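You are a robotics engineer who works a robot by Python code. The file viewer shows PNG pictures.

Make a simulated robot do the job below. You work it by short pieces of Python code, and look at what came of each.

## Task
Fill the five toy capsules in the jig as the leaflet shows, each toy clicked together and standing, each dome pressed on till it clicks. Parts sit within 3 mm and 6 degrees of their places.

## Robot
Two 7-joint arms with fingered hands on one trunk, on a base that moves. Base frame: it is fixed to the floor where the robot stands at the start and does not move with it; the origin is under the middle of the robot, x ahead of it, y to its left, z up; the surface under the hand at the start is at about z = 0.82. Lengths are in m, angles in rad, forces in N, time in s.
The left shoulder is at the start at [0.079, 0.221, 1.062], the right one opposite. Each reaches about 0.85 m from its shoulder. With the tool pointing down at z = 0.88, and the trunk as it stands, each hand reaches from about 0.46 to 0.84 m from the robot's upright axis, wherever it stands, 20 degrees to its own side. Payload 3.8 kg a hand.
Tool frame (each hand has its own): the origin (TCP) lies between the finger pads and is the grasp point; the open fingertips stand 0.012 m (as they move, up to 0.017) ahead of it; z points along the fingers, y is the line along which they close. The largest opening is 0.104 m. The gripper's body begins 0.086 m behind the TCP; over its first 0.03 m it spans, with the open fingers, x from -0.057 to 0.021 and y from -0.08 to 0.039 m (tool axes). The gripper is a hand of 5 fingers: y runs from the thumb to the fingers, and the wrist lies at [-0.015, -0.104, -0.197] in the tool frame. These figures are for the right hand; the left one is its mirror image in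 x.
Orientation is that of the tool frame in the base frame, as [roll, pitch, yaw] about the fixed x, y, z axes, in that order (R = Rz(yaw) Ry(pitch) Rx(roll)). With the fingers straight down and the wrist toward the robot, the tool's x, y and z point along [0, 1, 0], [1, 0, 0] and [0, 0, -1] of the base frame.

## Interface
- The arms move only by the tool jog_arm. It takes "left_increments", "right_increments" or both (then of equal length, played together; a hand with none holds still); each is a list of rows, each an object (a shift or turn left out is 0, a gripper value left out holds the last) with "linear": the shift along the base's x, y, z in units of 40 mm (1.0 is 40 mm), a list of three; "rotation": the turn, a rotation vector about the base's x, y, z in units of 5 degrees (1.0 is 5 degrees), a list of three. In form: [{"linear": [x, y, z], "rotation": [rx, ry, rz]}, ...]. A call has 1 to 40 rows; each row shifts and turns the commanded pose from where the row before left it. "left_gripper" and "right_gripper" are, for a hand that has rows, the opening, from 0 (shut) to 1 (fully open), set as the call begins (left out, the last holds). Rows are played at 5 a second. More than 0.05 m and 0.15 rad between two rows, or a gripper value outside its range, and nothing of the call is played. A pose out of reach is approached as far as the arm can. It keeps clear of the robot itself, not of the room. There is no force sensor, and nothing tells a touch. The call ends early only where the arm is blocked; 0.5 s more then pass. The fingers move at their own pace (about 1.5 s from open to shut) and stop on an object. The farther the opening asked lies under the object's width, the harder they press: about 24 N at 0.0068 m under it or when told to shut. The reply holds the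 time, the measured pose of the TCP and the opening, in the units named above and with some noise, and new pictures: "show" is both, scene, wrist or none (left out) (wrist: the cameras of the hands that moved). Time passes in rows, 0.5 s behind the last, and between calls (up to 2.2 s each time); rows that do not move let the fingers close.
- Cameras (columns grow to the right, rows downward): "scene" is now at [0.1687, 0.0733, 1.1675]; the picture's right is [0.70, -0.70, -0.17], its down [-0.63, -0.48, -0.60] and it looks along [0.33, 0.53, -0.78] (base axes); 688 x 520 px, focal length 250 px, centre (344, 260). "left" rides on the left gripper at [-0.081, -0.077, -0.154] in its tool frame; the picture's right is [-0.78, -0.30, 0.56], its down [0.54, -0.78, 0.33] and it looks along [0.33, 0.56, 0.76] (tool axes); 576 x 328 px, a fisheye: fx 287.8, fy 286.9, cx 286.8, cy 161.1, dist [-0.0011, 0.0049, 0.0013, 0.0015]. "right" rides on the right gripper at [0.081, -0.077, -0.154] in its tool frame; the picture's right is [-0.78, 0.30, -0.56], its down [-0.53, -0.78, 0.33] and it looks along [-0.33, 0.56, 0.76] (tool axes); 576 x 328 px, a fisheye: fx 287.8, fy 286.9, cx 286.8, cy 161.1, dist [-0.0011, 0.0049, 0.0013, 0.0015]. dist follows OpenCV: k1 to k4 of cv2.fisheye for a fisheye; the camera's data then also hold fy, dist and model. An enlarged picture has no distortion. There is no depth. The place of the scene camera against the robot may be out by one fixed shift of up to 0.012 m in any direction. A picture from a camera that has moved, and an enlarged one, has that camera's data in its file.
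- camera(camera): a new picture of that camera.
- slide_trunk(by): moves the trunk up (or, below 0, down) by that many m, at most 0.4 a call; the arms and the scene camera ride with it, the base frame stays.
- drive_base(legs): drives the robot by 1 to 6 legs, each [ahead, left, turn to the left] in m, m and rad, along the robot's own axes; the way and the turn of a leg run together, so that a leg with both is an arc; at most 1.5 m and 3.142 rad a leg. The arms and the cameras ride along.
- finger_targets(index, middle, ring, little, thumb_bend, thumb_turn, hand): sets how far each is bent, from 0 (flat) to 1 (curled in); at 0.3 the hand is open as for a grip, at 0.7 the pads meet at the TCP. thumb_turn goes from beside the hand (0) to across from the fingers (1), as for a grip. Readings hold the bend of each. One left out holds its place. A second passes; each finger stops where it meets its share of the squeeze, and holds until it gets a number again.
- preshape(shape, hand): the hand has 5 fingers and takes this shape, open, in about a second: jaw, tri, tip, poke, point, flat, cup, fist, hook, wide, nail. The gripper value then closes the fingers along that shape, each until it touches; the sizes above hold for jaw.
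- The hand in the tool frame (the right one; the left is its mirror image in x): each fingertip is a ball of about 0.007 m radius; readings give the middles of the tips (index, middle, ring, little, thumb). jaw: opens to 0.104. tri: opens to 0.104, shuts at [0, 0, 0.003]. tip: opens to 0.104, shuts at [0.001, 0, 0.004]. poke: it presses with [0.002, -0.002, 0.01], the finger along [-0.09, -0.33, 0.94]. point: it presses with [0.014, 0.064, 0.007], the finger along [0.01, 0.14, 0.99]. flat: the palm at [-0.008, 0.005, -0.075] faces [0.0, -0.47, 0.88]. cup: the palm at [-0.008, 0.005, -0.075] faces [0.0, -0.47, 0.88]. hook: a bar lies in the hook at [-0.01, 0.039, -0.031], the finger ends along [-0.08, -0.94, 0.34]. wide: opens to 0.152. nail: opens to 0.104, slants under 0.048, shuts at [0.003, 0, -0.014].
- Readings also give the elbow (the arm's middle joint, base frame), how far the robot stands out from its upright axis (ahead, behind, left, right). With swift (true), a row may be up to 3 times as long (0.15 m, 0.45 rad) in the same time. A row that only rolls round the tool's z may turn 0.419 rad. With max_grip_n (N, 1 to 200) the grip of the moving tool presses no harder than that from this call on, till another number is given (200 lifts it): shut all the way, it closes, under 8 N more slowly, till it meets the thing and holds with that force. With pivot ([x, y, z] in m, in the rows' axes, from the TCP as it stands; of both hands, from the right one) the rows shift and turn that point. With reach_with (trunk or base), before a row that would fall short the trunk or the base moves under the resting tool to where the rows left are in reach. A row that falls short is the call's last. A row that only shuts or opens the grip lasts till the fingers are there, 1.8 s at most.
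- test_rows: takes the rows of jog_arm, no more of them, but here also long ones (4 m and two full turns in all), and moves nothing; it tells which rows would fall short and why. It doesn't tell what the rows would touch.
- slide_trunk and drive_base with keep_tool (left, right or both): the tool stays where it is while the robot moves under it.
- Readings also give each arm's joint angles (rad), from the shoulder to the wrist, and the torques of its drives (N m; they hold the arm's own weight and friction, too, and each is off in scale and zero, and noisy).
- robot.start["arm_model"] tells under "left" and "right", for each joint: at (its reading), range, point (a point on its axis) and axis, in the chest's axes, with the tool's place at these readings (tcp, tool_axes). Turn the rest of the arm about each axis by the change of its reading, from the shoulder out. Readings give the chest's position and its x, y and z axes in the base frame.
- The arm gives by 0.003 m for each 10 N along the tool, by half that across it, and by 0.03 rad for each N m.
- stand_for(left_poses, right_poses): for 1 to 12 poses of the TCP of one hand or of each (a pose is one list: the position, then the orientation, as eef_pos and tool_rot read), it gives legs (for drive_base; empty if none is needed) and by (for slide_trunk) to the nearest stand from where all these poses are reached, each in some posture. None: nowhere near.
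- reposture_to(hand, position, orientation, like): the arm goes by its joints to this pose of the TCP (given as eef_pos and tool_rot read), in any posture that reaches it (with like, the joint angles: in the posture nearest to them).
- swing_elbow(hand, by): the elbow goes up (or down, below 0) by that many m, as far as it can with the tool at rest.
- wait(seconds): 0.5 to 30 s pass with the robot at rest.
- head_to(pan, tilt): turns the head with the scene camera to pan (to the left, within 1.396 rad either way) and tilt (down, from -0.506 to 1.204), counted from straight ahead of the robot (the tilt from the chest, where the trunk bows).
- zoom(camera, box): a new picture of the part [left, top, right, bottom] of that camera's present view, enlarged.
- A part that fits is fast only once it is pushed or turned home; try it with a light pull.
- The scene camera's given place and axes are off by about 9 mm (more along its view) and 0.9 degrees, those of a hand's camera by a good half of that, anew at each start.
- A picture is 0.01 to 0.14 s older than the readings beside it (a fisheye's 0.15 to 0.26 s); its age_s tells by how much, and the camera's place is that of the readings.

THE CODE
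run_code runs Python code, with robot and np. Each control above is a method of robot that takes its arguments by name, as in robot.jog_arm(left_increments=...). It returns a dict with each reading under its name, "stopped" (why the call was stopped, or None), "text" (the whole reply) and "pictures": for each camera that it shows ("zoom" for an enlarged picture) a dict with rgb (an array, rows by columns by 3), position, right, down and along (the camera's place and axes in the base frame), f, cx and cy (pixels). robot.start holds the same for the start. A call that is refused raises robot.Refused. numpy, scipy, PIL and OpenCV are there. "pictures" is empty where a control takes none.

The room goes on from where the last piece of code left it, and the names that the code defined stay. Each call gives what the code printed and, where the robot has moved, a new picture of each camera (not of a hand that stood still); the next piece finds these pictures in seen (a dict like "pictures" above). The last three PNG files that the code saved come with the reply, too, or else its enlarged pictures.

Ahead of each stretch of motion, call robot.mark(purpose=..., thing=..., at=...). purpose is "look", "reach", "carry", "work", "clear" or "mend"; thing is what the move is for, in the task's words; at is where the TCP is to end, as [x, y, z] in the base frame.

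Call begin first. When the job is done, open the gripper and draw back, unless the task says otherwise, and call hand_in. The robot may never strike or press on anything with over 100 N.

Request:
begin()

```text
The code runs in /workdir/runs/start0.
time_s: 0.0
left_eef_pos: [0.385, 0.4555, 1.1392]
left_tool_rot: [3.14, 0.0, 1.571]
left_grip_width: 0.1038
left_shape: jaw
left_bend: [0.3, 0.3, 0.3, 0.3, 0.3, 0.97]
left_fingertips: [[-0.0061, 0.0588, 0.0033], [0.0108, 0.0592, 0.0037], [0.0289, 0.0599, -0.0001], [0.0435, 0.0578, -0.0184], [0.0006, -0.0593, 0.0018]]
left_joint angles: [0.438, 1.491, 0.787, 1.848, 1.592, -1.911, 0.234]
left_joint torques: [6.29, 12.92, 5.95, -2.57, -0.19, 0.86, 0.1]
left_elbow: [0.1016, 0.512, 1.0644]
right_eef_pos: [0.5559, 0.0092, 1.0974]
right_tool_rot: [-3.141, 0.0, 1.57]
right_grip_width: 0.1037
right_shape: jaw
right_bend: [0.3, 0.3, 0.3, 0.3, 0.3, 0.97]
right_fingertips: [[0.0065, 0.0582, 0.0032], [-0.0101, 0.059, 0.0039], [-0.0276, 0.0581, 0.0001], [-0.0432, 0.0568, -0.0186], [-0.0008, -0.0589, 0.002]]
right_joint angles: [2.059, 0.3, -1.18, 1.529, -1.977, 1.801, -2.037]
right_joint torques: [15.13, 1.16, 6.96, -1.37, -0.77, 0.01, -0.02]
right_elbow: [0.3549, -0.2808, 1.1426]
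trunk travel left (down, up): [-0.15, 0.306]
robot x, y, heading: [-0.0004, 0.0024, -0.004]
stands out: [0.633, 0.316, 0.573, 0.354]
chest position: [0.0404, 0.0009, 1.0714]
chest axes: [[0.97, 0.0, -0.2431], [0.0, 1.0, -0.0002], [0.2431, 0.0002, 0.97]]
head pan, tilt: [0.803, 0.738]
at 0 s; pictures: scene, right, left
```

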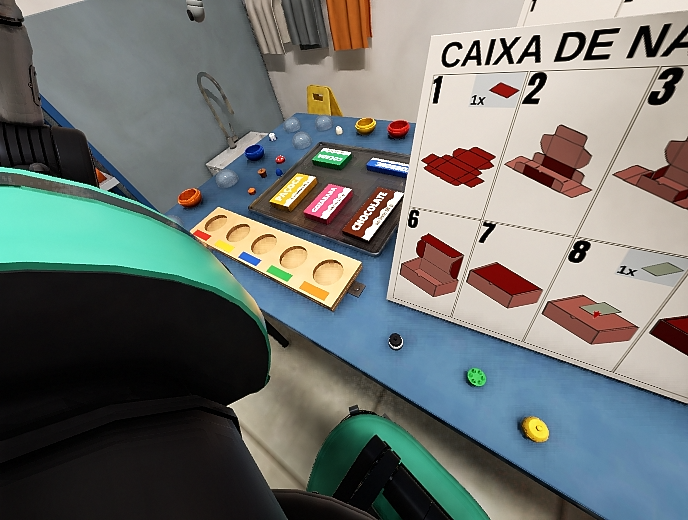

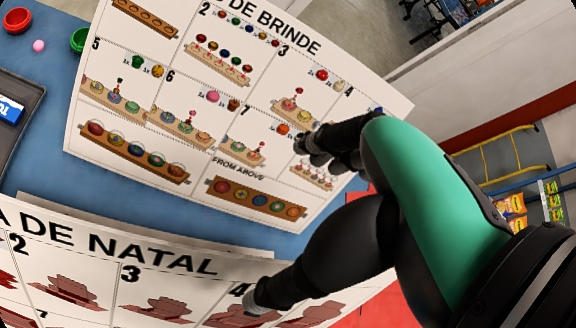

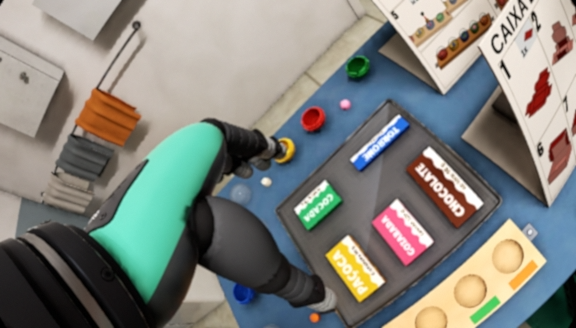

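```python
from PIL import Image
import cv2, json
def save(p,name,scale=1):
    im=Image.fromarray(p['rgb'])
    if scale!=1: im=im.resize((int(im.width*scale),int(im.height*scale)),Image.LANCZOS)
    im.save(name)
print(robot.start.keys())
for k,v in robot.start['pictures'].items():
    print(k,{a:b for a,b in v.items() if a!='rgb'})
print(json.dumps(robot.start['arm_model']))
r=robot.zoom(camera='right',box=[60,0,380,240]); print(r['text']); save(r['pictures']['zoom'],'z1.png')
print(r['pictures']['zoom']['rgb'].shape,{a:b for a,b in r['pictures']['zoom'].items() if a!='rgb'})
r=robot.zoom(camera='right',box=[80,0,260,120]);  save(r['pictures']['zoom'],'z2.png')
r=robot.zoom(camera='right',box=[190,120,370,240]);  save(r['pictures']['zoom'],'z3.png')
```

```text
dict_keys(['stopped', 'text', 'time_s', 'left_eef_pos', 'left_tool_rot', 'left_grip_width', 'left_shape', 'left_bend', 'left_fingertips', 'left_joint angles', 'left_joint torques', 'left_elbow', 'right_eef_pos', 'right_tool_rot', 'right_grip_width', 'right_shape', 'right_bend', 'right_fingertips', 'right_joint angles', 'right_joint torques', 'right_elbow', 'trunk travel left (down, up)', 'robot x, y, heading', 'stands out', 'chest position', 'chest axes', 'head pan, tilt', 'pictures', 'arm_model'])
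scene {'position': array([0.1687, 0.0733, 1.1675]), 'right': array([ 0.6974, -0.6951, -0.1747]), 'down': array([-0.6337, -0.4842, -0.6033]), 'along': array([ 0.3347,  0.5314, -0.7782]), 'f': 250.1, 'cx': 344.0, 'cy': 260.0, 'age_s': 0.12}
right {'position': array([0.4797, 0.0905, 1.2504]), 'right': array([ 0.2948, -0.7772,  0.5559]), 'down': array([-0.7779, -0.5331, -0.3327]), 'along': array([ 0.555 , -0.3344, -0.7617]), 'f': 287.8, 'cx': 286.8, 'cy': 161.1, 'fy': 286.9, 'dist': array([-0.0011,  0.0049,  0.0013,  0.0015]), 'model': 'fisheye', 'age_s': 0.184}
left {'position': array([0.3072, 0.3739, 1.2939]), 'right': array([-0.2962, -0.7764, -0.5562]), 'down': array([-0.777 ,  0.5345, -0.3326]), 'along': array([ 0.5556,  0.3337, -0.7615]), 'f': 287.8, 'cx': 286.8, 'cy': 161.1, 'fy': 286.9, 'dist': array([-0.0011,  0.0049,  0.0013,  0.0015]), 'model': 'fisheye', 'age_s': 0.205}
{"left": {"at": [0.4386, 1.48964, 0.78749, 1.84865, 1.59191, -1.91131, 0.23335], "range": [[-1.15192, 2.96706], [-0.40143, 2.56563], [-2.56563, 2.56563], [0.03491, 2.51327], [-2.86234, 2.86234], [-2.00713, 2.00713], [-3.00197, 3.00197]], "point": [[0.0396, 0.1519, 0.0002], [0.0396, 0.2209, 0.0002], [0.0426, 0.3082, -0.0062], [0.0596, 0.5137, 0.0066], [0.0966, 0.5196, 0.1091], [0.1671, 0.4709, 0.315], [0.2099, 0.4709, 0.2804]], "axis": [[0.0, -1.0, -0.0002], [0.9052, 0.0, 0.4249], [-0.0344, -0.9967, 0.0731], [0.9403, -0.0571, -0.3356], [-0.3163, 0.2183, -0.9232], [-0.1458, -0.9728, -0.1801], [-0.7779, 0.0003, 0.6284]], "slides": [false, false, false, false, false, false, false], "tcp": [0.3163, 0.4558, 0.149], "tool_axes": [[0.0005, 1.0, 0.0002], [0.97, -0.0005, 0.2431], [0.2431, 0.0001, -0.97]]}, "right": {"at": [2.05896, 0.2995, -1.17932, 1.52891, -1.97676, 1.80118, -2.0361], "range": [[-1.15192,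 2.96706], [-0.40143, 2.56563], [-2.56563, 2.56563], [0.03491, 2.51327], [-2.86234, 2.86234], [-2.00713, 2.00713], [-3.00197, 3.00197]], "point": [[0.0396, -0.1523, 0.0002], [0.0396, -0.2213, 0.0002], [0.1135, -0.2471, 0.0394], [0.2878, -0.2813, 0.1448], [0.3229, -0.1998, 0.2082], [0.3445, -0.0058, 0.3161], [0.3873, -0.0058, 0.2815]], "axis": [[0.0, -1.0, -0.0002], [0.4693, 0.0002, -0.883], [0.8437, -0.2951, 0.4483], [-0.5332, -0.3647, 0.7634], [0.097, 0.87, 0.4834], [-0.5615, 0.4489, -0.6951], [0.7779, 0.0, -0.6284]], "slides": [false, false, false, false, false, false, false], "tcp": [0.4938, 0.0092, 0.1501], "tool_axes": [[0.0002, 1.0, 0.0002], [0.97, -0.0002, 0.243], [0.243, 0.0001, -0.97]]}}
1.29 times; it has an f, cx and cy of its own
(576, 576, 3) {'position': array([0.4797, 0.0905, 1.2504]), 'right': array([ 0.2948, -0.7772,  0.5559]), 'down': array([-0.7779, -0.5331, -0.3327]), 'along': array([ 0.555 , -0.3344, -0.7617]), 'f': 372.2, 'cx': 435.1, 'cy': 375.5, 'age_s': 0.184}
at 0 s; pictures: z1.png, z2.png, z3.png
```

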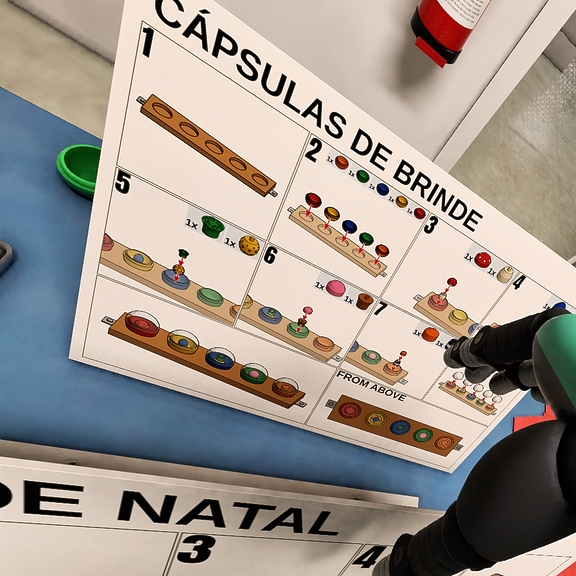

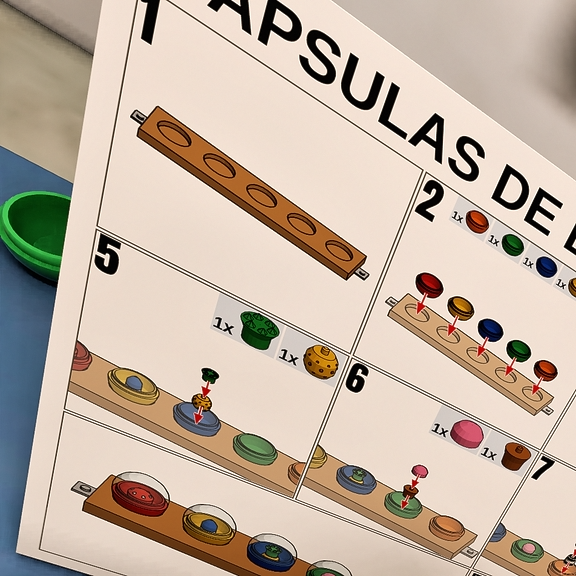

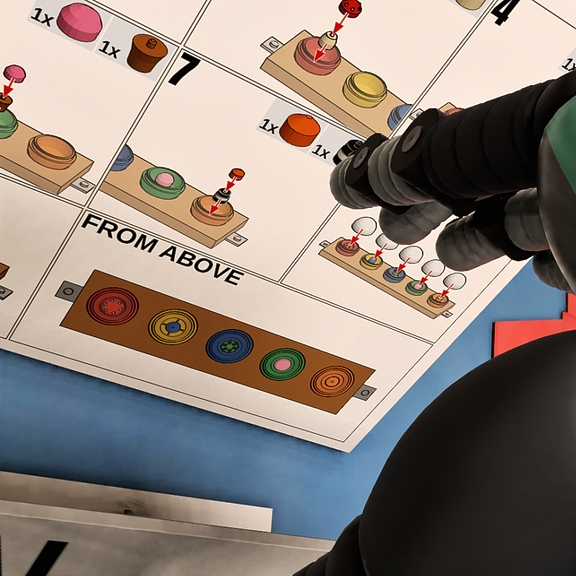

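```python
def Z(cam,box,name):
    r=robot.zoom(camera=cam,box=box); p=r['pictures']['zoom']; save(p,name); return p
Z('right',[275,45,385,155],'z1.png')
Z('right',[175,10,285,110],'z2.png')
Z('right',[75,50,185,160],'z3.png')
```

```text
at 0 s; pictures: z1.png, z2.png, z3.png
```

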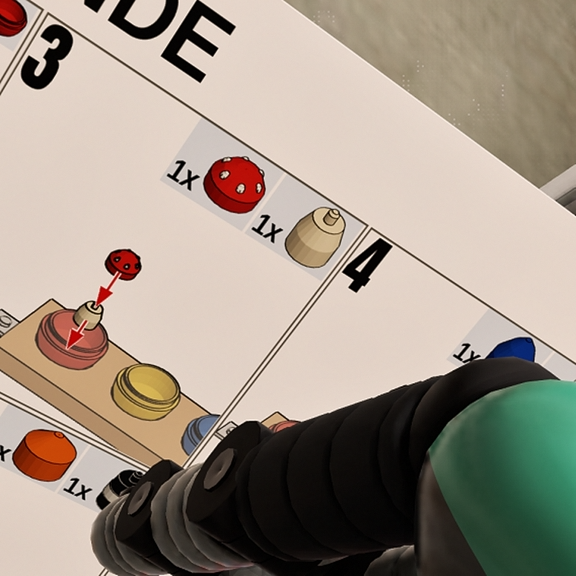

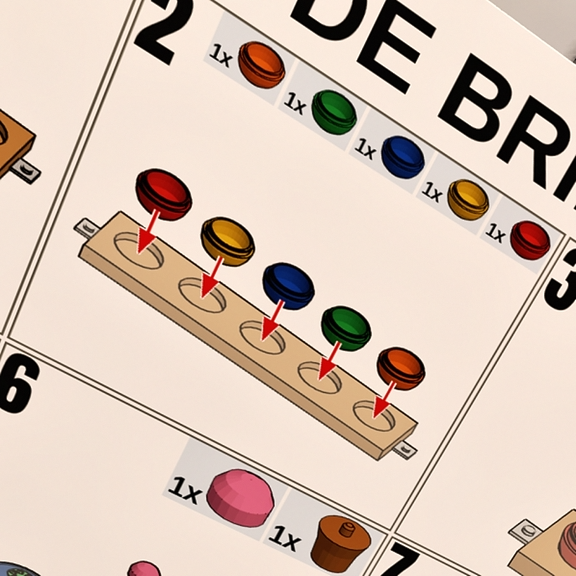

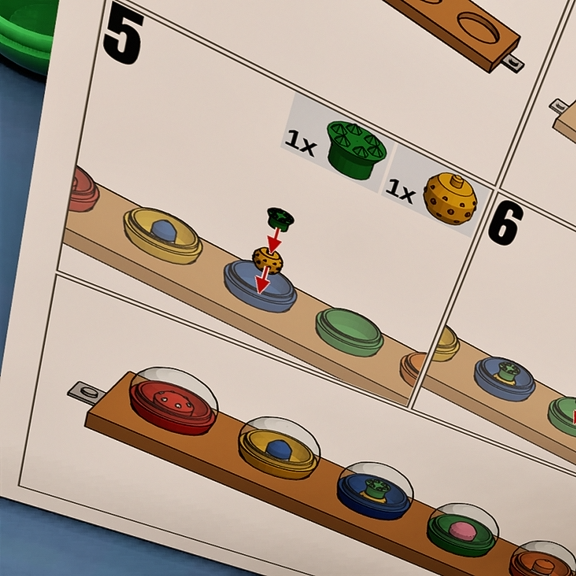

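```python
Z('scene',[160,100,320,230],'z1.png')
Z('scene',[300,90,430,170],'z2.png')
Z('scene',[370,310,570,460],'z3.png')
```

```text
at 0 s; pictures: z1.png, z2.png, z3.png
```

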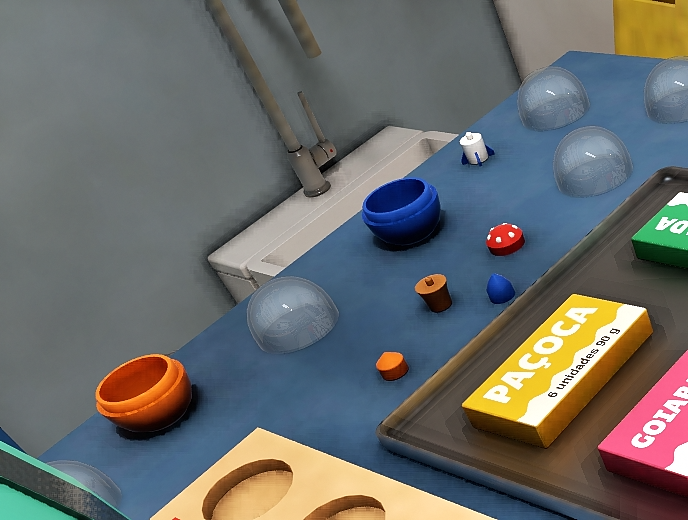

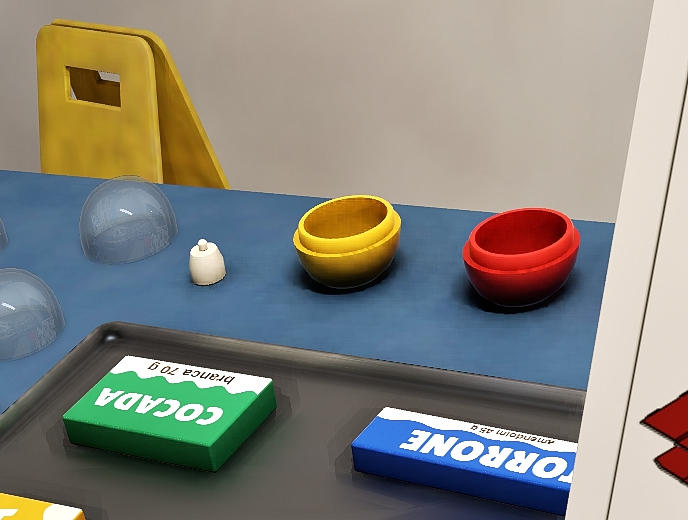

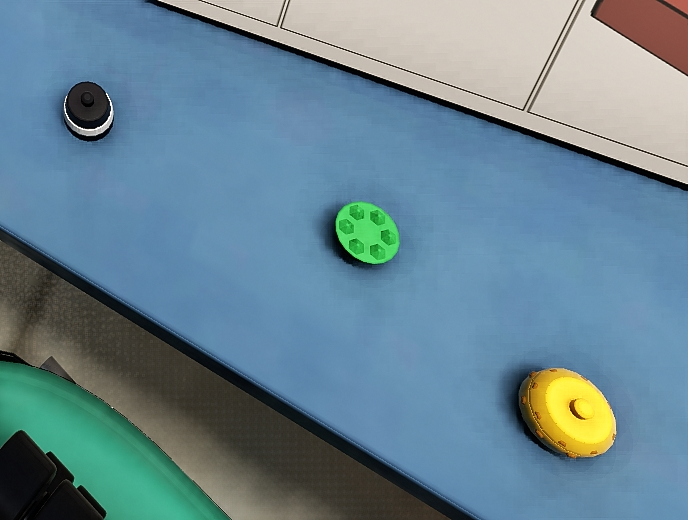

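```python
from scipy.spatial.transform import Rotation as Rot
np.set_printoptions(precision=4,suppress=True,linewidth=160)
def ray(p,u,v):
    if p.get('model')=='fisheye':
        K=np.array([[p['f'],0,p['cx']],[0,p['fy'],p['cy']],[0,0,1]])
        q=cv2.fisheye.undistortPoints(np.array([[[u,v]]],float),K,np.array(p['dist'],float))[0,0]
        x,y=q
    else:
        x=(u-p['cx'])/p['f']; y=(v-p['cy'])/p.get('fy',p['f'])
    d=np.array(p['right'])*x+np.array(p['down'])*y+np.array(p['along'])
    return np.array(p['position']),d/np.linalg.norm(d)
def bp(p,u,v,z=0.82):
    o,d=ray(p,u,v); return o+d*(z-o[2])/d[2]
def proj(p,X):
    X=np.atleast_2d(np.array(X,float))-np.array(p['position'])
    c=np.stack([X@np.array(p['right']),X@np.array(p['down']),X@np.array(p['along'])],1)
    if p.get('model')=='fisheye':
        r=np.hypot(c[:,0],c[:,1]); th=np.arctan2(r,c[:,2]); k=p['dist']
        td=th*(1+k[0]*th**2+k[1]*th**4+k[2]*th**6+k[3]*th**8)
        s=td/np.maximum(r,1e-12)
        return np.stack([p['cx']+p['f']*c[:,0]*s,p['cy']+p['fy']*c[:,1]*s],1)
    return np.stack([p['cx']+p['f']*c[:,0]/c[:,2],p['cy']+p.get('fy',p['f'])*c[:,1]/c[:,2]],1)
def tri(obs):
    A=np.zeros((3,3));b=np.zeros(3); rs=[]
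    for p,u,v in obs:
        o,d=ray(p,u,v); M=np.eye(3)-np.outer(d,d); A+=M; b+=M@o; rs.append((o,d))
    X=np.linalg.solve(A,b)
    return X,[float(np.linalg.norm(np.cross(X-o,d))) for o,d in rs]
S0=robot.start['pictures']['scene'];L0=robot.start['pictures']['left'];R0=robot.start['pictures']['right']
for n,(u,v,z) in dict(orange_cup=(190,197,.835),blue_cup=(254,152,.835),yellow_cup=(366,126,.835),red_cup=(398,129,.835),black=(396,341,.83),green_top=(477,377,.83),pine=(535,429,.83),h_red=(216,224,.84),h_y=(238,233,.84),h_b=(264,245,.84),h_g=(293,258,.84),h_o=(328,271,.84),dome1=(226,179,.83),dome2=(292,125,.83),dome3=(301,140,.83),dome4=(324,123,.83),rocket=(272,137,.83),mush=(280,159,.83),stem=(339,130,.83),cake=(262,173,.83),nose=(279,172,.83),otop=(252,191,.83),edge1=(300,330,.82),edge2=(580,505,.82),leafL=(387,299,.82),leafR=(688,402,.82),far1=(297,113,.82),far2=(414,123,.82),left1=(170,210,.82)).items():
    print(n,bp(S0,u,v,z))
print('tri red cup',tri([(S0,398,126),(L0,313,118),(R0,18,19)]))
print('tri yel cup',tri([(S0,366,123),(L0,283,150)]))
print('tri hole o',tri([(S0,328,271),(L0,508,256)]))
print('tri hole g',tri([(S0,293,258),(L0,470,290)]))
print('tri stem',tri([(S0,339,130),(L0,266,181)]))
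print('tri otop',tri([(S0,252,191),(L0,314,318)]))
print('green',tri([(L0,358,67),(R0,82,40)]),'pink',tri([(L0,345,104),(R0,39,46)]))
Z('left',[220,30,420,230],'z1.png')
Z('left',[200,170,360,328],'z2.png')
Z('left',[380,0,576,328],'z3.png')
```

```text
orange_cup [0.2103 0.7665 0.835 ]
blue_cup [0.43   0.7975 0.835 ]
yellow_cup [0.6887 0.5892 0.835 ]
red_cup [0.7122 0.4956 0.835 ]
black [0.2604 0.1502 0.83  ]
green_top [0.2884 0.0543 0.83  ]
pine [ 0.281  -0.0103  0.83  ]
h_red [0.2062 0.5939 0.84  ]
h_y [0.2238 0.5234 0.84  ]
h_b [0.2401 0.4469 0.84  ]
h_g [0.2564 0.3738 0.84  ]
h_o [0.2769 0.3022 0.84  ]
dome1 [0.3109 0.7587 0.83  ]
dome2 [0.5999 0.8333 0.83  ]
dome3 [0.5505 0.7232 0.83  ]
dome4 [0.6558 0.7364 0.83  ]
rocket [0.5175 0.8322 0.83  ]
mush [0.4527 0.6967 0.83  ]
stem [0.6446 0.6566 0.83  ]
cake [0.3843 0.686  0.83  ]
nose [0.4128 0.6455 0.83  ]
otop [0.3247 0.6409 0.83  ]
edge1 [0.1818 0.2698 0.82  ]
edge2 [ 0.253  -0.0624  0.82  ]
leafL [0.3057 0.2028 0.82  ]
leafR [ 0.4072 -0.1053  0.82  ]
far1 [0.681  0.9151 0.82  ]
far2 [0.7824 0.4946 0.82  ]
left1 [0.1533 0.794  0.82  ]
tri red cup (array([0.6957, 0.4809, 0.8472]), [0.005615090578401376, 0.0074451222178699514, 0.00555657530773777])
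tri yel cup (array([0.6568, 0.5616, 0.8599]), [0.004133409156764709, 0.004133409156764468])
tri hole o (array([0.2799, 0.3056, 0.8344]), [0.0012343370343557629, 0.001234337034355655])
tri hole g (array([0.2623, 0.3795, 0.8318]), [0.004119553535035253, 0.004119553535035211])
tri stem (array([0.6236, 0.6317, 0.8444]), [0.0005313870308864254, 0.0005313870308865375])
tri otop (array([0.3267, 0.6366, 0.8314]), [0.0031928081255221358, 0.0031928081255221063])
green (array([0.7401, 0.343 , 0.8415]), [0.004133016393922108, 0.004133016393921899]) pink (array([0.6939, 0.4121, 0.8199]), [0.003451111204675093, 0.0034511112046750727])
at 0 s; pictures: z1.png, z2.png, z3.png
```

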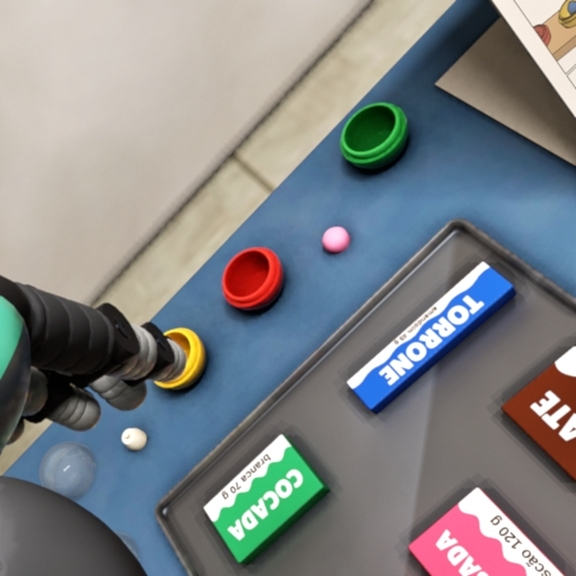

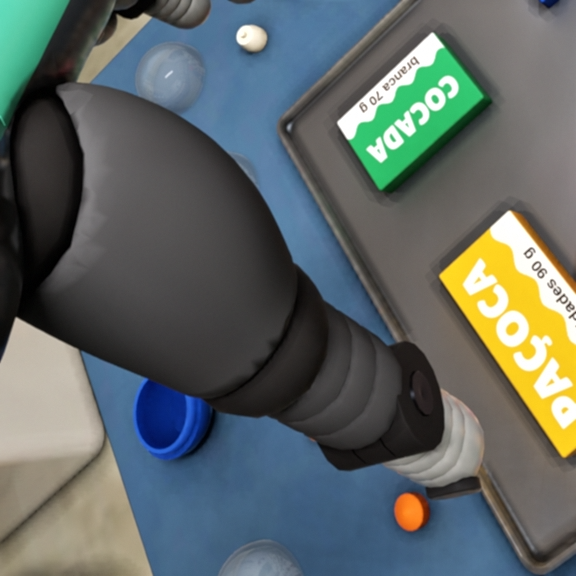

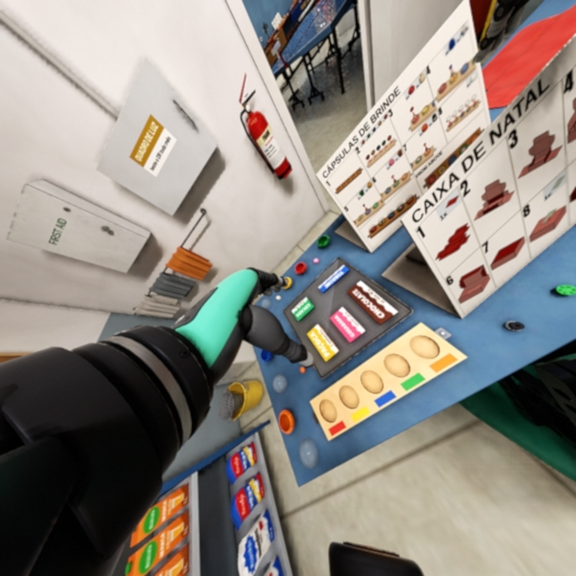

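```python
pA=Z('left',[380,0,576,328],'z1.png')
print({a:b for a,b in pA.items() if a!='rgb'})
print('leaflet top-left',tri([(S0,432,35),(pA,404,223)]))
print('leaflet bottom-left',tri([(S0,387,299),(pA,459,327)]))
print('capsule leaflet TL', tri([(pA,317,173),(R0,108,-20)]))
for n,(u,v,z) in dict(corner=(298,486,.82),dome5=(308,455,.83),ocup=(287,421,.84),black=(360,545,0.2),black2=(335,545,0.0),shelf=(290,575,0.1),shelf2=(262,432,0.3)).items(): print(n,bp(pA,u,v,z))
pB=Z('left',[470,0,576,40],'z2.png')
pC=Z('left',[0,200,576,328],'z3.png')
```

```text
{'position': array([0.3072, 0.3739, 1.2939]), 'right': array([-0.2962, -0.7764, -0.5562]), 'down': array([-0.777 ,  0.5345, -0.3326]), 'along': array([ 0.5556,  0.3337, -0.7615]), 'f': 134.3, 'cx': 287.8, 'cy': 287.8, 'age_s': 0.205}
leaflet top-left (array([0.4425, 0.2533, 1.0899]), [0.008969519538991813, 0.008969519538991763])
leaflet bottom-left (array([0.3011, 0.2126, 0.8073]), [0.010755172577863409, 0.010755172577863376])
capsule leaflet TL (array([0.6971, 0.2649, 1.0684]), [0.022395238295454954, 0.022395238295454818])
corner [0.0826 0.7632 0.82  ]
dome5 [0.1391 0.699  0.83  ]
ocup [0.2182 0.7362 0.84  ]
black [-0.3963  0.9796  0.2   ]
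black2 [-0.5342  1.2542  0.    ]
shelf [-0.5878  1.5534  0.1   ]
shelf2 [0.0893 1.412  0.3   ]
at 0 s; pictures: z1.png, z2.png, z3.png
```

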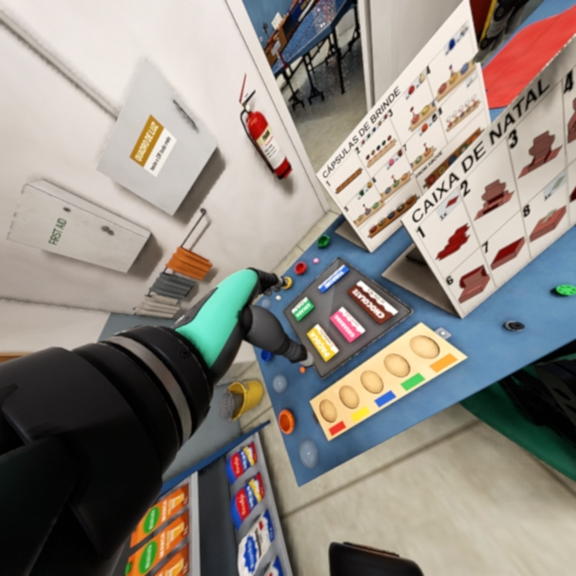

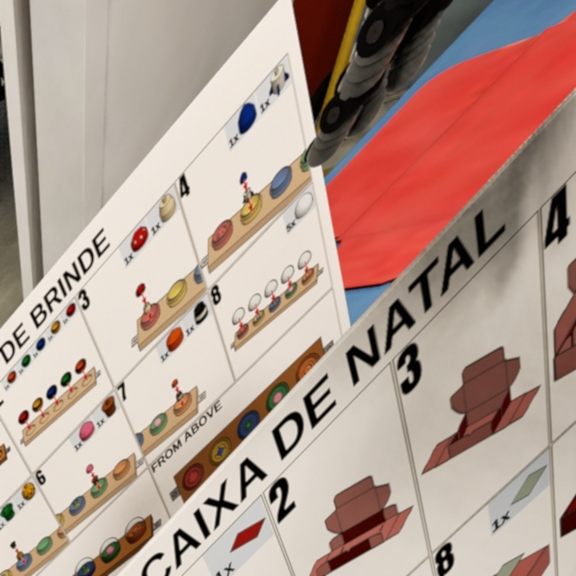

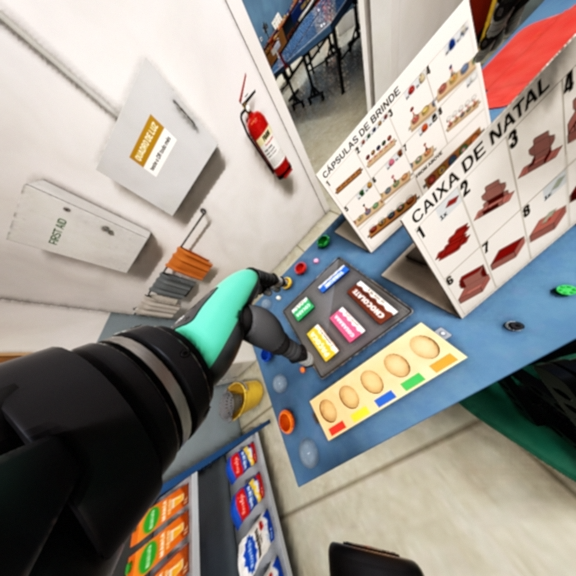

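```python
pF=Z('right',[212,180,312,232],'z1.png')
pG=Z('right',[78,120,190,185],'z2.png')
pH=Z('right',[0,0,96,60],'z3.png')
```

```text
at 0 s; pictures: z1.png, z2.png, z3.png
```

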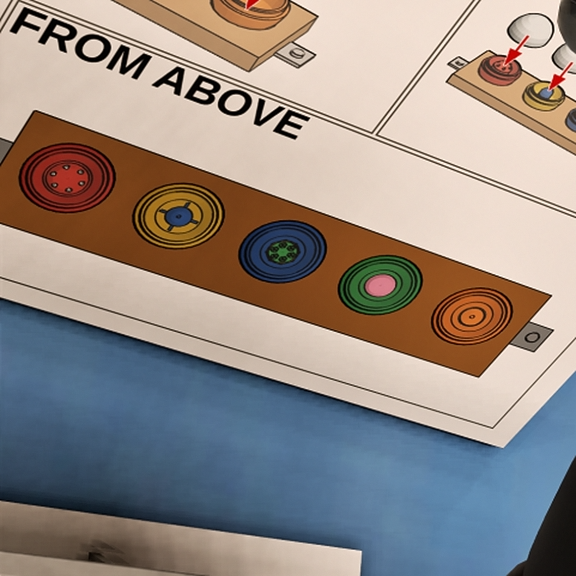

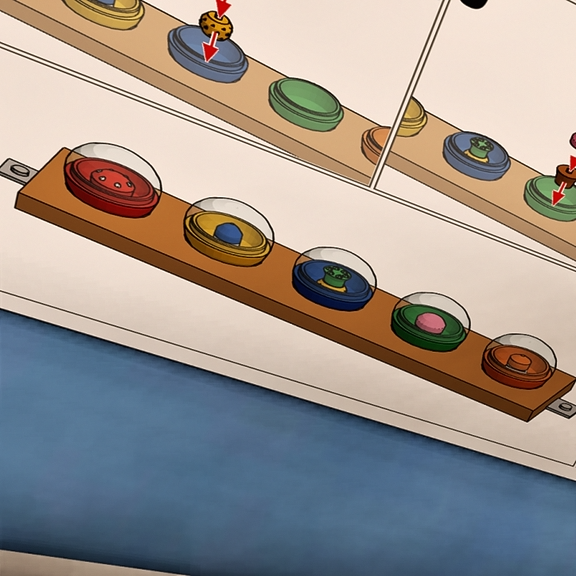

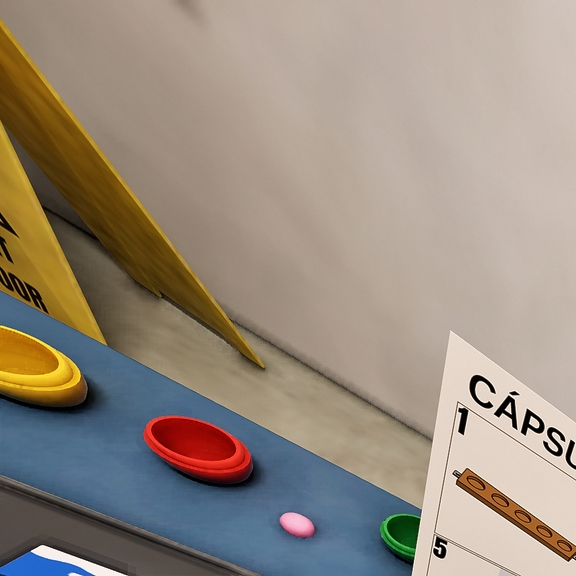

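```python
pJ=Z('scene',[180,190,380,320],'z1.png')
pK=Z('scene',[232,120,304,200],'z2.png')
pL=Z('left',[385,215,545,328],'z3.png')
```

```text
at 0 s; pictures: z1.png, z2.png, z3.png
```

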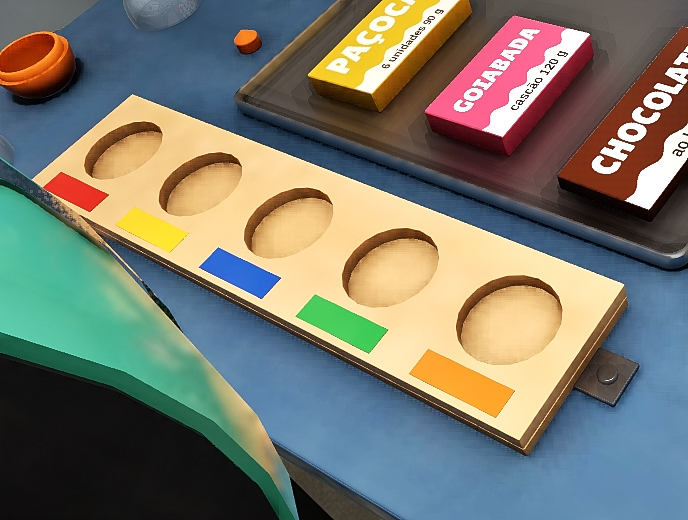

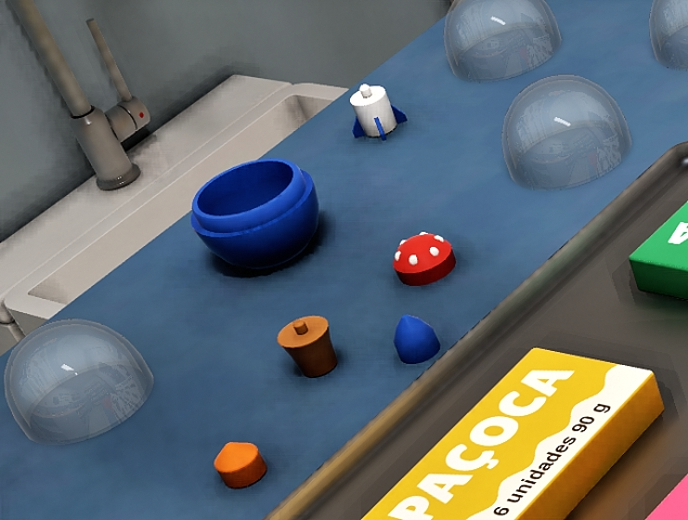

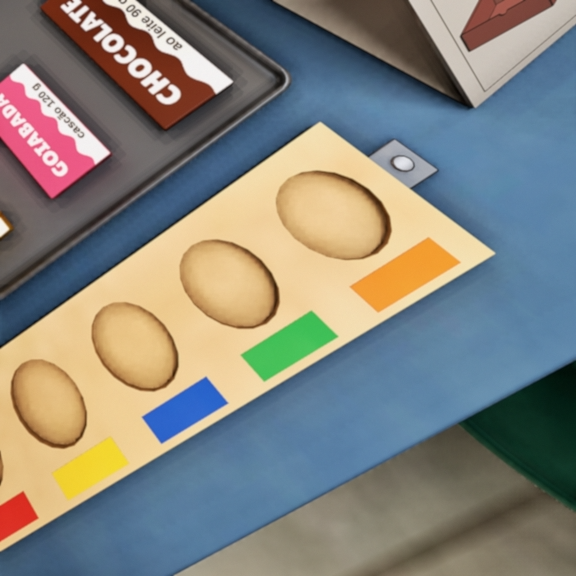

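```python
def sz(p,a,b,z):
    return np.linalg.norm(bp(p,*a,z)-bp(p,*b,z))
# jig holes
for pts in ([(457,327),(480,288),(523,276),(562,310),(545,350),(495,365)],[(343,278),(365,240),(405,228),(439,258),(420,292),(372,307)]):
    P=np.array([bp(pJ,*q,0.835) for q in pts])[:,:2]
    A=np.c_[2*P,np.ones(len(P))]; s=np.linalg.lstsq(A,(P**2).sum(1),rcond=None)[0]; print(s[:2],2*np.sqrt(s[2]+s[0]**2+s[1]**2))
for q in [(133,95),(626,283),(521,441),(527,455)]: print(bp(pJ,*q,0.835))
def vh(p,base,top):
    B=bp(p,*base,0.82); o,d=ray(p,*top); t=np.dot((B-o)[:2],d[:2])/np.dot(d[:2],d[:2]); return B,(o+t*d)[2]-0.82
def wid(p,a,b,X):
    o,d1=ray(p,*a);o,d2=ray(p,*b); return np.linalg.norm(X-o)*np.linalg.norm(d1-d2)
for n,base,top,a,b in [('cup',(262,245),(249,186),(190,222),(319,200)),('rocket',(379,128),(367,96),(355,113),(391,105)),('cake',(317,364),(303,331),(277,337),(329,325)),('mush',(426,270),(420,240),(394,270),(455,260)),('nose',(418,350),(408,317),(394,350),(440,343)),('otop',(242,474),(237,443),(215,468),(265,460)),('dome',(82,405),(72,335),(6,400),(153,375))]:
    B,h=vh(pK,base,top); print(n,B,round(h,4),round(wid(pK,a,b,B),4))
AM=robot.start['arm_model']
def fk_chest(side,q,allp=False):
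    m=AM[side]; R=np.eye(3); t=np.zeros(3); pts=[];axs=[]
    for i in range(7):
        a=np.array(m['axis'][i]);a=a/np.linalg.norm(a);p=np.array(m['point'][i])
        pts.append(R@p+t); axs.append(R@a)
        Ri=Rot.from_rotvec(a*(q[i]-m['at'][i])).as_matrix()
        t=t+R@(p-Ri@p); R=R@Ri
    P=R@np.array(m['tcp'])+t; Rt=R@np.array(m['tool_axes']).T
    return (P,Rt,np.array(pts),np.array(axs)) if allp else (P,Rt)
st=robot.start
C=np.array(st['chest axes']).T; c0=np.array(st['chest position'])
for s in ('left','right'):
    P,R,pts,axs=fk_chest(s,st[s+'_joint angles'],True); print(C@P+c0,st[s+'_eef_pos']); print(C@R); print(pts@C.T+c0)
```

```text
[0.277  0.3038] 0.052618670476277274
[0.2601 0.3799] 0.05277249321678587
[0.2392 0.6536 0.835 ]
[0.3279 0.2733 0.835 ]
[0.236  0.2516 0.835 ]
[0.2332 0.2446 0.835 ]
cup [0.4254 0.7955 0.82  ] 0.0258 0.0573
rocket [0.5193 0.8343 0.82  ] 0.0156 0.0177
cake [0.3854 0.6865 0.82  ] 0.0151 0.0213
mush [0.4539 0.7021 0.82  ] 0.0131 0.0262
nose [0.4154 0.6541 0.82  ] 0.0145 0.0186
otop [0.3253 0.6497 0.82  ] 0.0124 0.0187
dome [0.31   0.7588 0.82  ] 0.0277 0.0583
[0.3835 0.4568 1.139 ] [0.385, 0.4555, 1.1392]
[[-0.0005  1.     -0.0008]
 [ 1.      0.0005  0.0002]
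 [ 0.0002 -0.0008 -1.    ]]
[[0.0789 0.1528 1.0619]
 [0.0789 0.2218 1.0619]
 [0.0802 0.3091 1.0551]
 [0.0998 0.5146 1.0636]
 [0.1607 0.5205 1.1539]
 [0.2793 0.4718 1.3364]
 [0.3124 0.4718 1.2924]]
[0.5561 0.0098 1.0968] [0.5559, 0.0092, 1.0974]
[[ 0.0001  1.      0.0001]
 [ 1.     -0.     -0.0011]
 [-0.0011  0.0001 -1.    ]]
[[ 0.0789 -0.1514  1.062 ]
 [ 0.0789 -0.2204  1.062 ]
 [ 0.1601 -0.2462  1.0821]
 [ 0.3547 -0.2805  1.1419]
 [ 0.4043 -0.199   1.1948]
 [ 0.4516 -0.0049  1.2941]
 [ 0.4847 -0.005   1.2501]]
at 0 s; pictures: none, as the robot has not moved
```

```python
from scipy.optimize import least_squares
def Rdown(yaw,tilt=0,roll=0):
    # yaw: direction of tool y (thumb->fingers) in base; tilt>0: fingers lean forward
    R0_=np.array([[0,1,0],[1,0,0],[0,0,-1.]]).T
    return Rot.from_euler('z',yaw).as_matrix()@Rot.from_euler('y',-tilt).as_matrix()@Rot.from_euler('x',roll).as_matrix()@R0_
def rpy(R): return Rot.from_matrix(R).as_euler('xyz')
def ik(side,P,R,q0,C=C,c0=c0,margin=0.05,it=60):
    rg=np.array(AM[side]['range']); lo=rg[:,0]+margin; hi=rg[:,1]-margin
    Pc=C.T@(np.array(P)-c0); Rc=C.T@R; q=np.clip(np.array(q0,float),lo,hi)
    for k in range(it):
        p,r,pts,axs=fk_chest(side,q,True)
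        e=np.r_[Pc-p,0.3*Rot.from_matrix(Rc@r.T).as_rotvec()]
        if np.linalg.norm(e)<2e-4: break
        J=np.r_[np.cross(axs,p-pts).T,0.3*axs.T]
        w=np.ones(7)
        for _ in range(3):
            Jw=J*w; dq=w*(Jw.T@np.linalg.solve(Jw@Jw.T+1e-4*np.eye(6),e))
            bad=((q<=lo+1e-6)&(dq<0))|((q>=hi-1e-6)&(dq>0))
            if not bad.any(): break
            w[bad]=0
        dq*=min(1,0.3/np.abs(dq).max()); q=np.clip(q+dq,lo,hi)
    return q,np.linalg.norm(e),pts@C.T+c0
qL=np.array(st['left_joint angles']); qR=np.array(st['right_joint angles'])
for yaw in (0,-0.5,-1.0,-1.5):
    print('yaw',yaw)
    for y in (0.45,0.3,0.15,0.0,-0.15):
        row=''
        for x in (0.25,0.3,0.35,0.4,0.5,0.6,0.7,0.75,0.8,0.85):
            q,e,pts=ik('left',[x,y,0.85],Rdown(yaw),qL)
            row+=' %5s'%('%.2f'%pts[3][2] if e<1e-3 else '-')
        print('%5.2f'%y,row)
```

```text
yaw 0
 0.45      -  0.82  0.83  0.84  0.90  0.97  1.13     -     -     -
 0.30      -     -     -     -  0.97  1.19  1.17  1.11     -     -
 0.15      -     -     -     -  1.22  1.19     -     -     -     -
 0.00      -     -     -     -     -     -     -     -     -     -
-0.15      -     -     -     -     -     -     -     -     -     -
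yaw -0.5
 0.45   0.83  0.83  0.84  0.85  0.91  0.97  1.09     -     -     -
 0.30      -     -     -  0.84  0.94  1.16  1.13     -     -     -
 0.15      -     -     -     -  1.21  1.20     -     -     -     -
 0.00      -     -     -  1.16  1.12     -     -     -     -     -
-0.15      -     -     -     -     -     -     -     -     -     -
yaw -1.0
 0.45   0.87  0.87  0.86  0.87  0.95  0.98     -     -     -     -
 0.30      -     -  0.83  0.86  0.95  1.14     -     -     -     -
 0.15      -     -     -  0.92  0.93  1.15     -     -     -     -
 0.00      -     -     -  1.21  1.16     -     -     -     -     -
-0.15      -     -     -     -     -     -     -     -     -     -
yaw -1.5
 0.45   0.94  0.93  0.93  0.93  0.97     -     -     -     -     -
 0.30      -  0.86  0.86  0.89  0.95  1.13     -     -     -     -
 0.15      -     -  0.88  0.92  0.93  1.14     -     -     -     -
 0.00      -     -  0.91  0.91  1.12     -     -     -     -     -
-0.15      -     -     -     -     -     -     -     -     -     -
at 0 s; pictures: none, as the robot has not moved
```

```python
TH=0.215
eu=np.array([np.cos(TH),np.sin(TH),0]);ev=np.array([-np.sin(TH),np.cos(TH),0])
def UV(u,v,z): return eu*u+ev*v+np.array([0,0,z])
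def toUV(P): P=np.array(P); return np.array([P@eu,P@ev,P[2]])
def pose(P,R): return [float(x) for x in np.r_[P,rpy(R)]]
for yj in (0,-0.5,-0.9):
    ps=[pose(UV(.33,.54,.855),Rdown(TH+yj)),pose(UV(.33,.24,.855),Rdown(TH+yj)),pose(UV(.795,.18,.845),Rdown(TH-0.4)),pose(UV(.78,.57,.845),Rdown(TH)),pose(UV(.75,.67,.845),Rdown(TH))]
    r=robot.stand_for(left_poses=ps); print(yj,r['text'])
for yj in (0,0.5,0.9):
    ps=[pose(UV(.33,.54,.855),Rdown(TH+yj)),pose(UV(.33,.24,.855),Rdown(TH+yj)),pose(UV(.795,.18,.845),Rdown(TH)),pose(UV(.78,.57,.845),Rdown(TH+.4)),pose(UV(.75,.67,.845),Rdown(TH+.4))]
    r=robot.stand_for(right_poses=ps); print(yj,r['text'])
print(r)
```

```text
0 legs: [[-0.075, 0.375, 0.0], [0.0, 0.0, -1.047]]
by: 0.2
-0.5 legs: [[-0.075, 0.375, 0.0], [0.0, 0.0, -1.047]]
by: 0.2
-0.9 legs: [[-0.075, 0.375, 0.0], [0.0, 0.0, -1.047]]
by: 0.2
0 legs: [[-0.075, 0.375, 0.0], [0.0, 0.0, 1.571]]
by: 0.2
0.5 legs: [[-0.075, 0.375, 0.0], [0.0, 0.0, 1.571]]
by: 0.2
0.9 legs: [[-0.075, 0.375, 0.0], [0.0, 0.0, 1.571]]
by: 0.2
{'stopped': None, 'text': 'legs: [[-0.075, 0.375, 0.0], [0.0, 0.0, 1.571]]\nby: 0.2', 'legs': [[-0.075, 0.375, 0.0], [0.0, 0.0, 1.571]], 'by': 0.2, 'pictures': {}}
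at 0 s; pictures: scene
```

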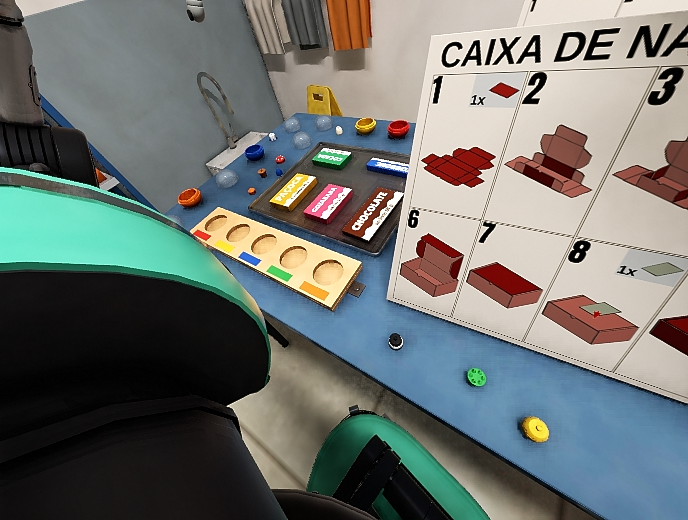

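```python
pM=Z('left',[150,290,300,328],'z1.png')
for q in [(265,421),(200,457),(140,487)]:
    o,d=ray(pA,*q); print('L',o,d/np.hypot(*d[:2]))
for q in [(43,100),(145,200)]:
    o,d=ray(S0,*q); print('S',o,d/np.hypot(*d[:2]))
for q in [(265,421),(258,435),(290,575),(222,455),(232,575)]:
    print(q,[toUV(bp(pA,*q,z)) for z in (0,0.15)])
# leaflets
pN=Z('right',[60,0,380,240],'z2.png')
X,e=tri([(pA,317,173),(pN,141,-35)]);print('caps TL',toUV(X),e)
X,e=tri([(pA,373,253),(pN,70,358)]);print('caps BL',toUV(X),e)
X,e=tri([(pA,317,173),(pH,451,331)]);print('caps TL',toUV(X),e)
print(toUV([0.4425,0.2533,1.09]),toUV([0.304,0.207,0.82]),toUV(bp(pA,383,275)),toUV(bp(pA,334,231)))
for i in range(5):
    r=robot.camera(camera='right'); print(r['pictures']['right']['position'],r['pictures']['right']['along'],[k for k in r if k!='pictures'])
```

```text
L [0.3072 0.3739 1.2939] [-0.1633  0.9866 -0.9879]
L [0.3072 0.3739 1.2939] [-0.1499  0.9887 -0.5332]
L [0.3072 0.3739 1.2939] [-0.1355  0.9908 -0.3215]
S [0.1687 0.0733 1.1675] [-0.059   0.9983 -0.1083]
S [0.1687 0.0733 1.1675] [-0.0567  0.9984 -0.4112]
(265, 421) [array([0.4467, 1.6078, 0.    ]), array([0.4389, 1.4562, 0.15  ])]
(258, 435) [array([0.3901, 1.7397, 0.    ]), array([0.3889, 1.5728, 0.15  ])]
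(290, 575) [array([-0.295 ,  1.7556,  0.    ]), array([-0.2168,  1.5868,  0.15  ])]
(222, 455) [array([0.4284, 2.3123, 0.    ]), array([0.4228, 2.079 , 0.15  ])]
(232, 575) [array([-0.2208,  2.3501,  0.    ]), array([-0.1511,  2.1124,  0.15  ])]
caps TL [0.7632 0.1086 1.0789] [4.1395709166546056e-05, 4.139570916645427e-05]
caps BL [0.613  0.1103 0.8197] [0.005601450855046612, 0.0056014508550465405]
caps TL [0.7608 0.1108 1.0844] [0.0035944439479635676, 0.0035944439479631196]
[0.4864 0.1531 1.09  ] [0.3412 0.1374 0.82  ] [0.5287 0.1518 0.82  ] [0.806  0.1115 0.82  ]
[0.4797 0.0905 1.2504] [ 0.555  -0.3344 -0.7617] ['stopped', 'text', 'taken']
[0.4797 0.0905 1.2504] [ 0.555  -0.3344 -0.7617] ['stopped', 'text', 'taken']
[0.4797 0.0905 1.2504] [ 0.555  -0.3344 -0.7617] ['stopped', 'text', 'taken']
[0.4797 0.0905 1.2504] [ 0.555  -0.3344 -0.7617] ['stopped', 'text', 'taken']
[0.4797 0.0905 1.2504] [ 0.555  -0.3344 -0.7617] ['stopped', 'text', 'taken']
at 0 s; pictures: z1.png, z2.png
```

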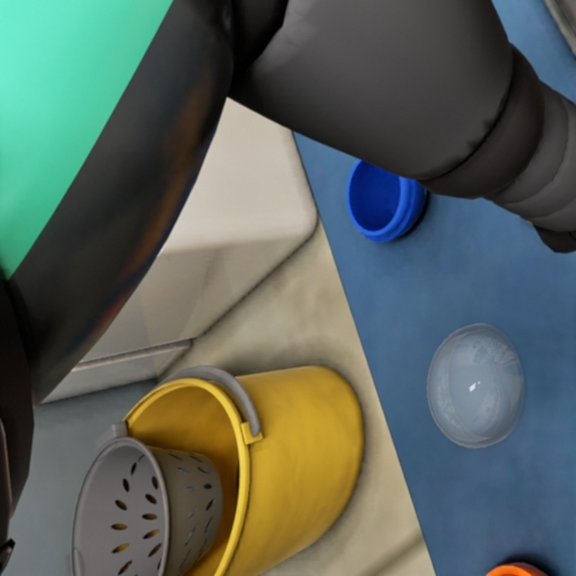

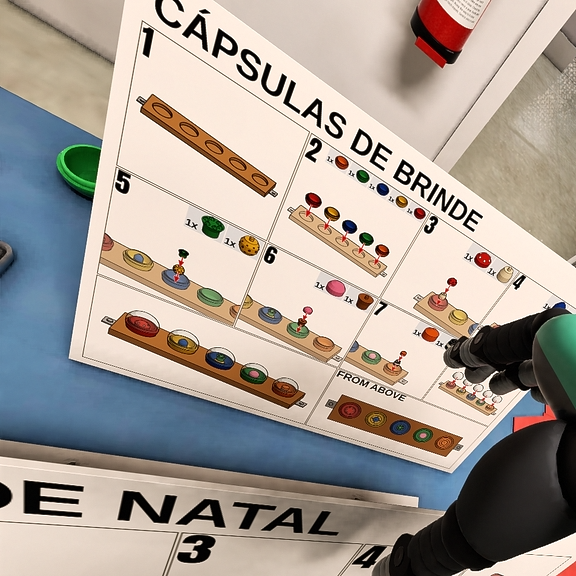

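```python
LOG=[]
def upd(r,show=False):
    global cur,C,c0
    if 'right_eef_pos' in r:
        cur=r; LOG.append({k:v for k,v in r.items() if k not in('pictures',)})
        C=np.array(r['chest axes']).T; c0=np.array(r['chest position'])
    if r.get('stopped'): print('STOPPED',r['stopped'])
    if show: print(r['text'])
    return r
def mark(purpose,thing,at): robot.mark(purpose=purpose,thing=thing,at=[float(x) for x in at])
mark('reach','orange capsule cup',[0.215,0.745,0.845])
r=upd(robot.slide_trunk(by=0.12),True)
```

```text
time_s: 2.1
left_eef_pos: [0.3847, 0.4569, 1.257]
left_tool_rot: [3.139, 0.0, 1.568]
left_grip_width: 0.1038
left_shape: jaw
left_bend: [0.3, 0.3, 0.3, 0.3, 0.3, 0.97]
left_fingertips: [[-0.0061, 0.0588, 0.0033], [0.0108, 0.0592, 0.0037], [0.0289, 0.0599, -0.0001], [0.0435, 0.0578, -0.0184], [0.0006, -0.0593, 0.0018]]
left_joint angles: [0.569, 1.578, 0.351, 1.785, 1.616, -1.74, 0.22]
left_joint torques: [7.47, 12.39, 7.31, -2.84, -0.09, 0.96, 0.09]
left_elbow: [0.0575, 0.5157, 1.2158]
right_eef_pos: [0.557, 0.0093, 1.215]
right_tool_rot: [3.14, -0.004, 1.572]
right_grip_width: 0.1037
right_shape: jaw
right_bend: [0.3, 0.3, 0.3, 0.3, 0.3, 0.97]
right_fingertips: [[0.0065, 0.0582, 0.0032], [-0.0101, 0.059, 0.0039], [-0.0276, 0.0581, 0.0001], [-0.0432, 0.0568, -0.0186], [-0.0008, -0.0589, 0.002]]
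right_joint angles: [2.028, 0.297, -1.4, 1.382, -1.854, 1.599, -2.082]
right_joint torques: [16.36, 1.47, 7.23, -2.07, -0.65, 0.08, -0.02]
right_elbow: [0.305, -0.2774, 1.2972]
trunk travel left (down, up): [-0.27, 0.186]
robot x, y, heading: [-0.0004, 0.0024, -0.004]
stands out: [0.633, 0.316, 0.57, 0.349]
chest position: [-0.0013, 0.0001, 1.1955]
chest axes: [[0.9954, 0.0, -0.0955], [0.0, 1.0, -0.0003], [0.0955, 0.0003, 0.9954]]
head pan, tilt: [0.803, 0.738]
at 2 s; pictures: scene, right, left
```

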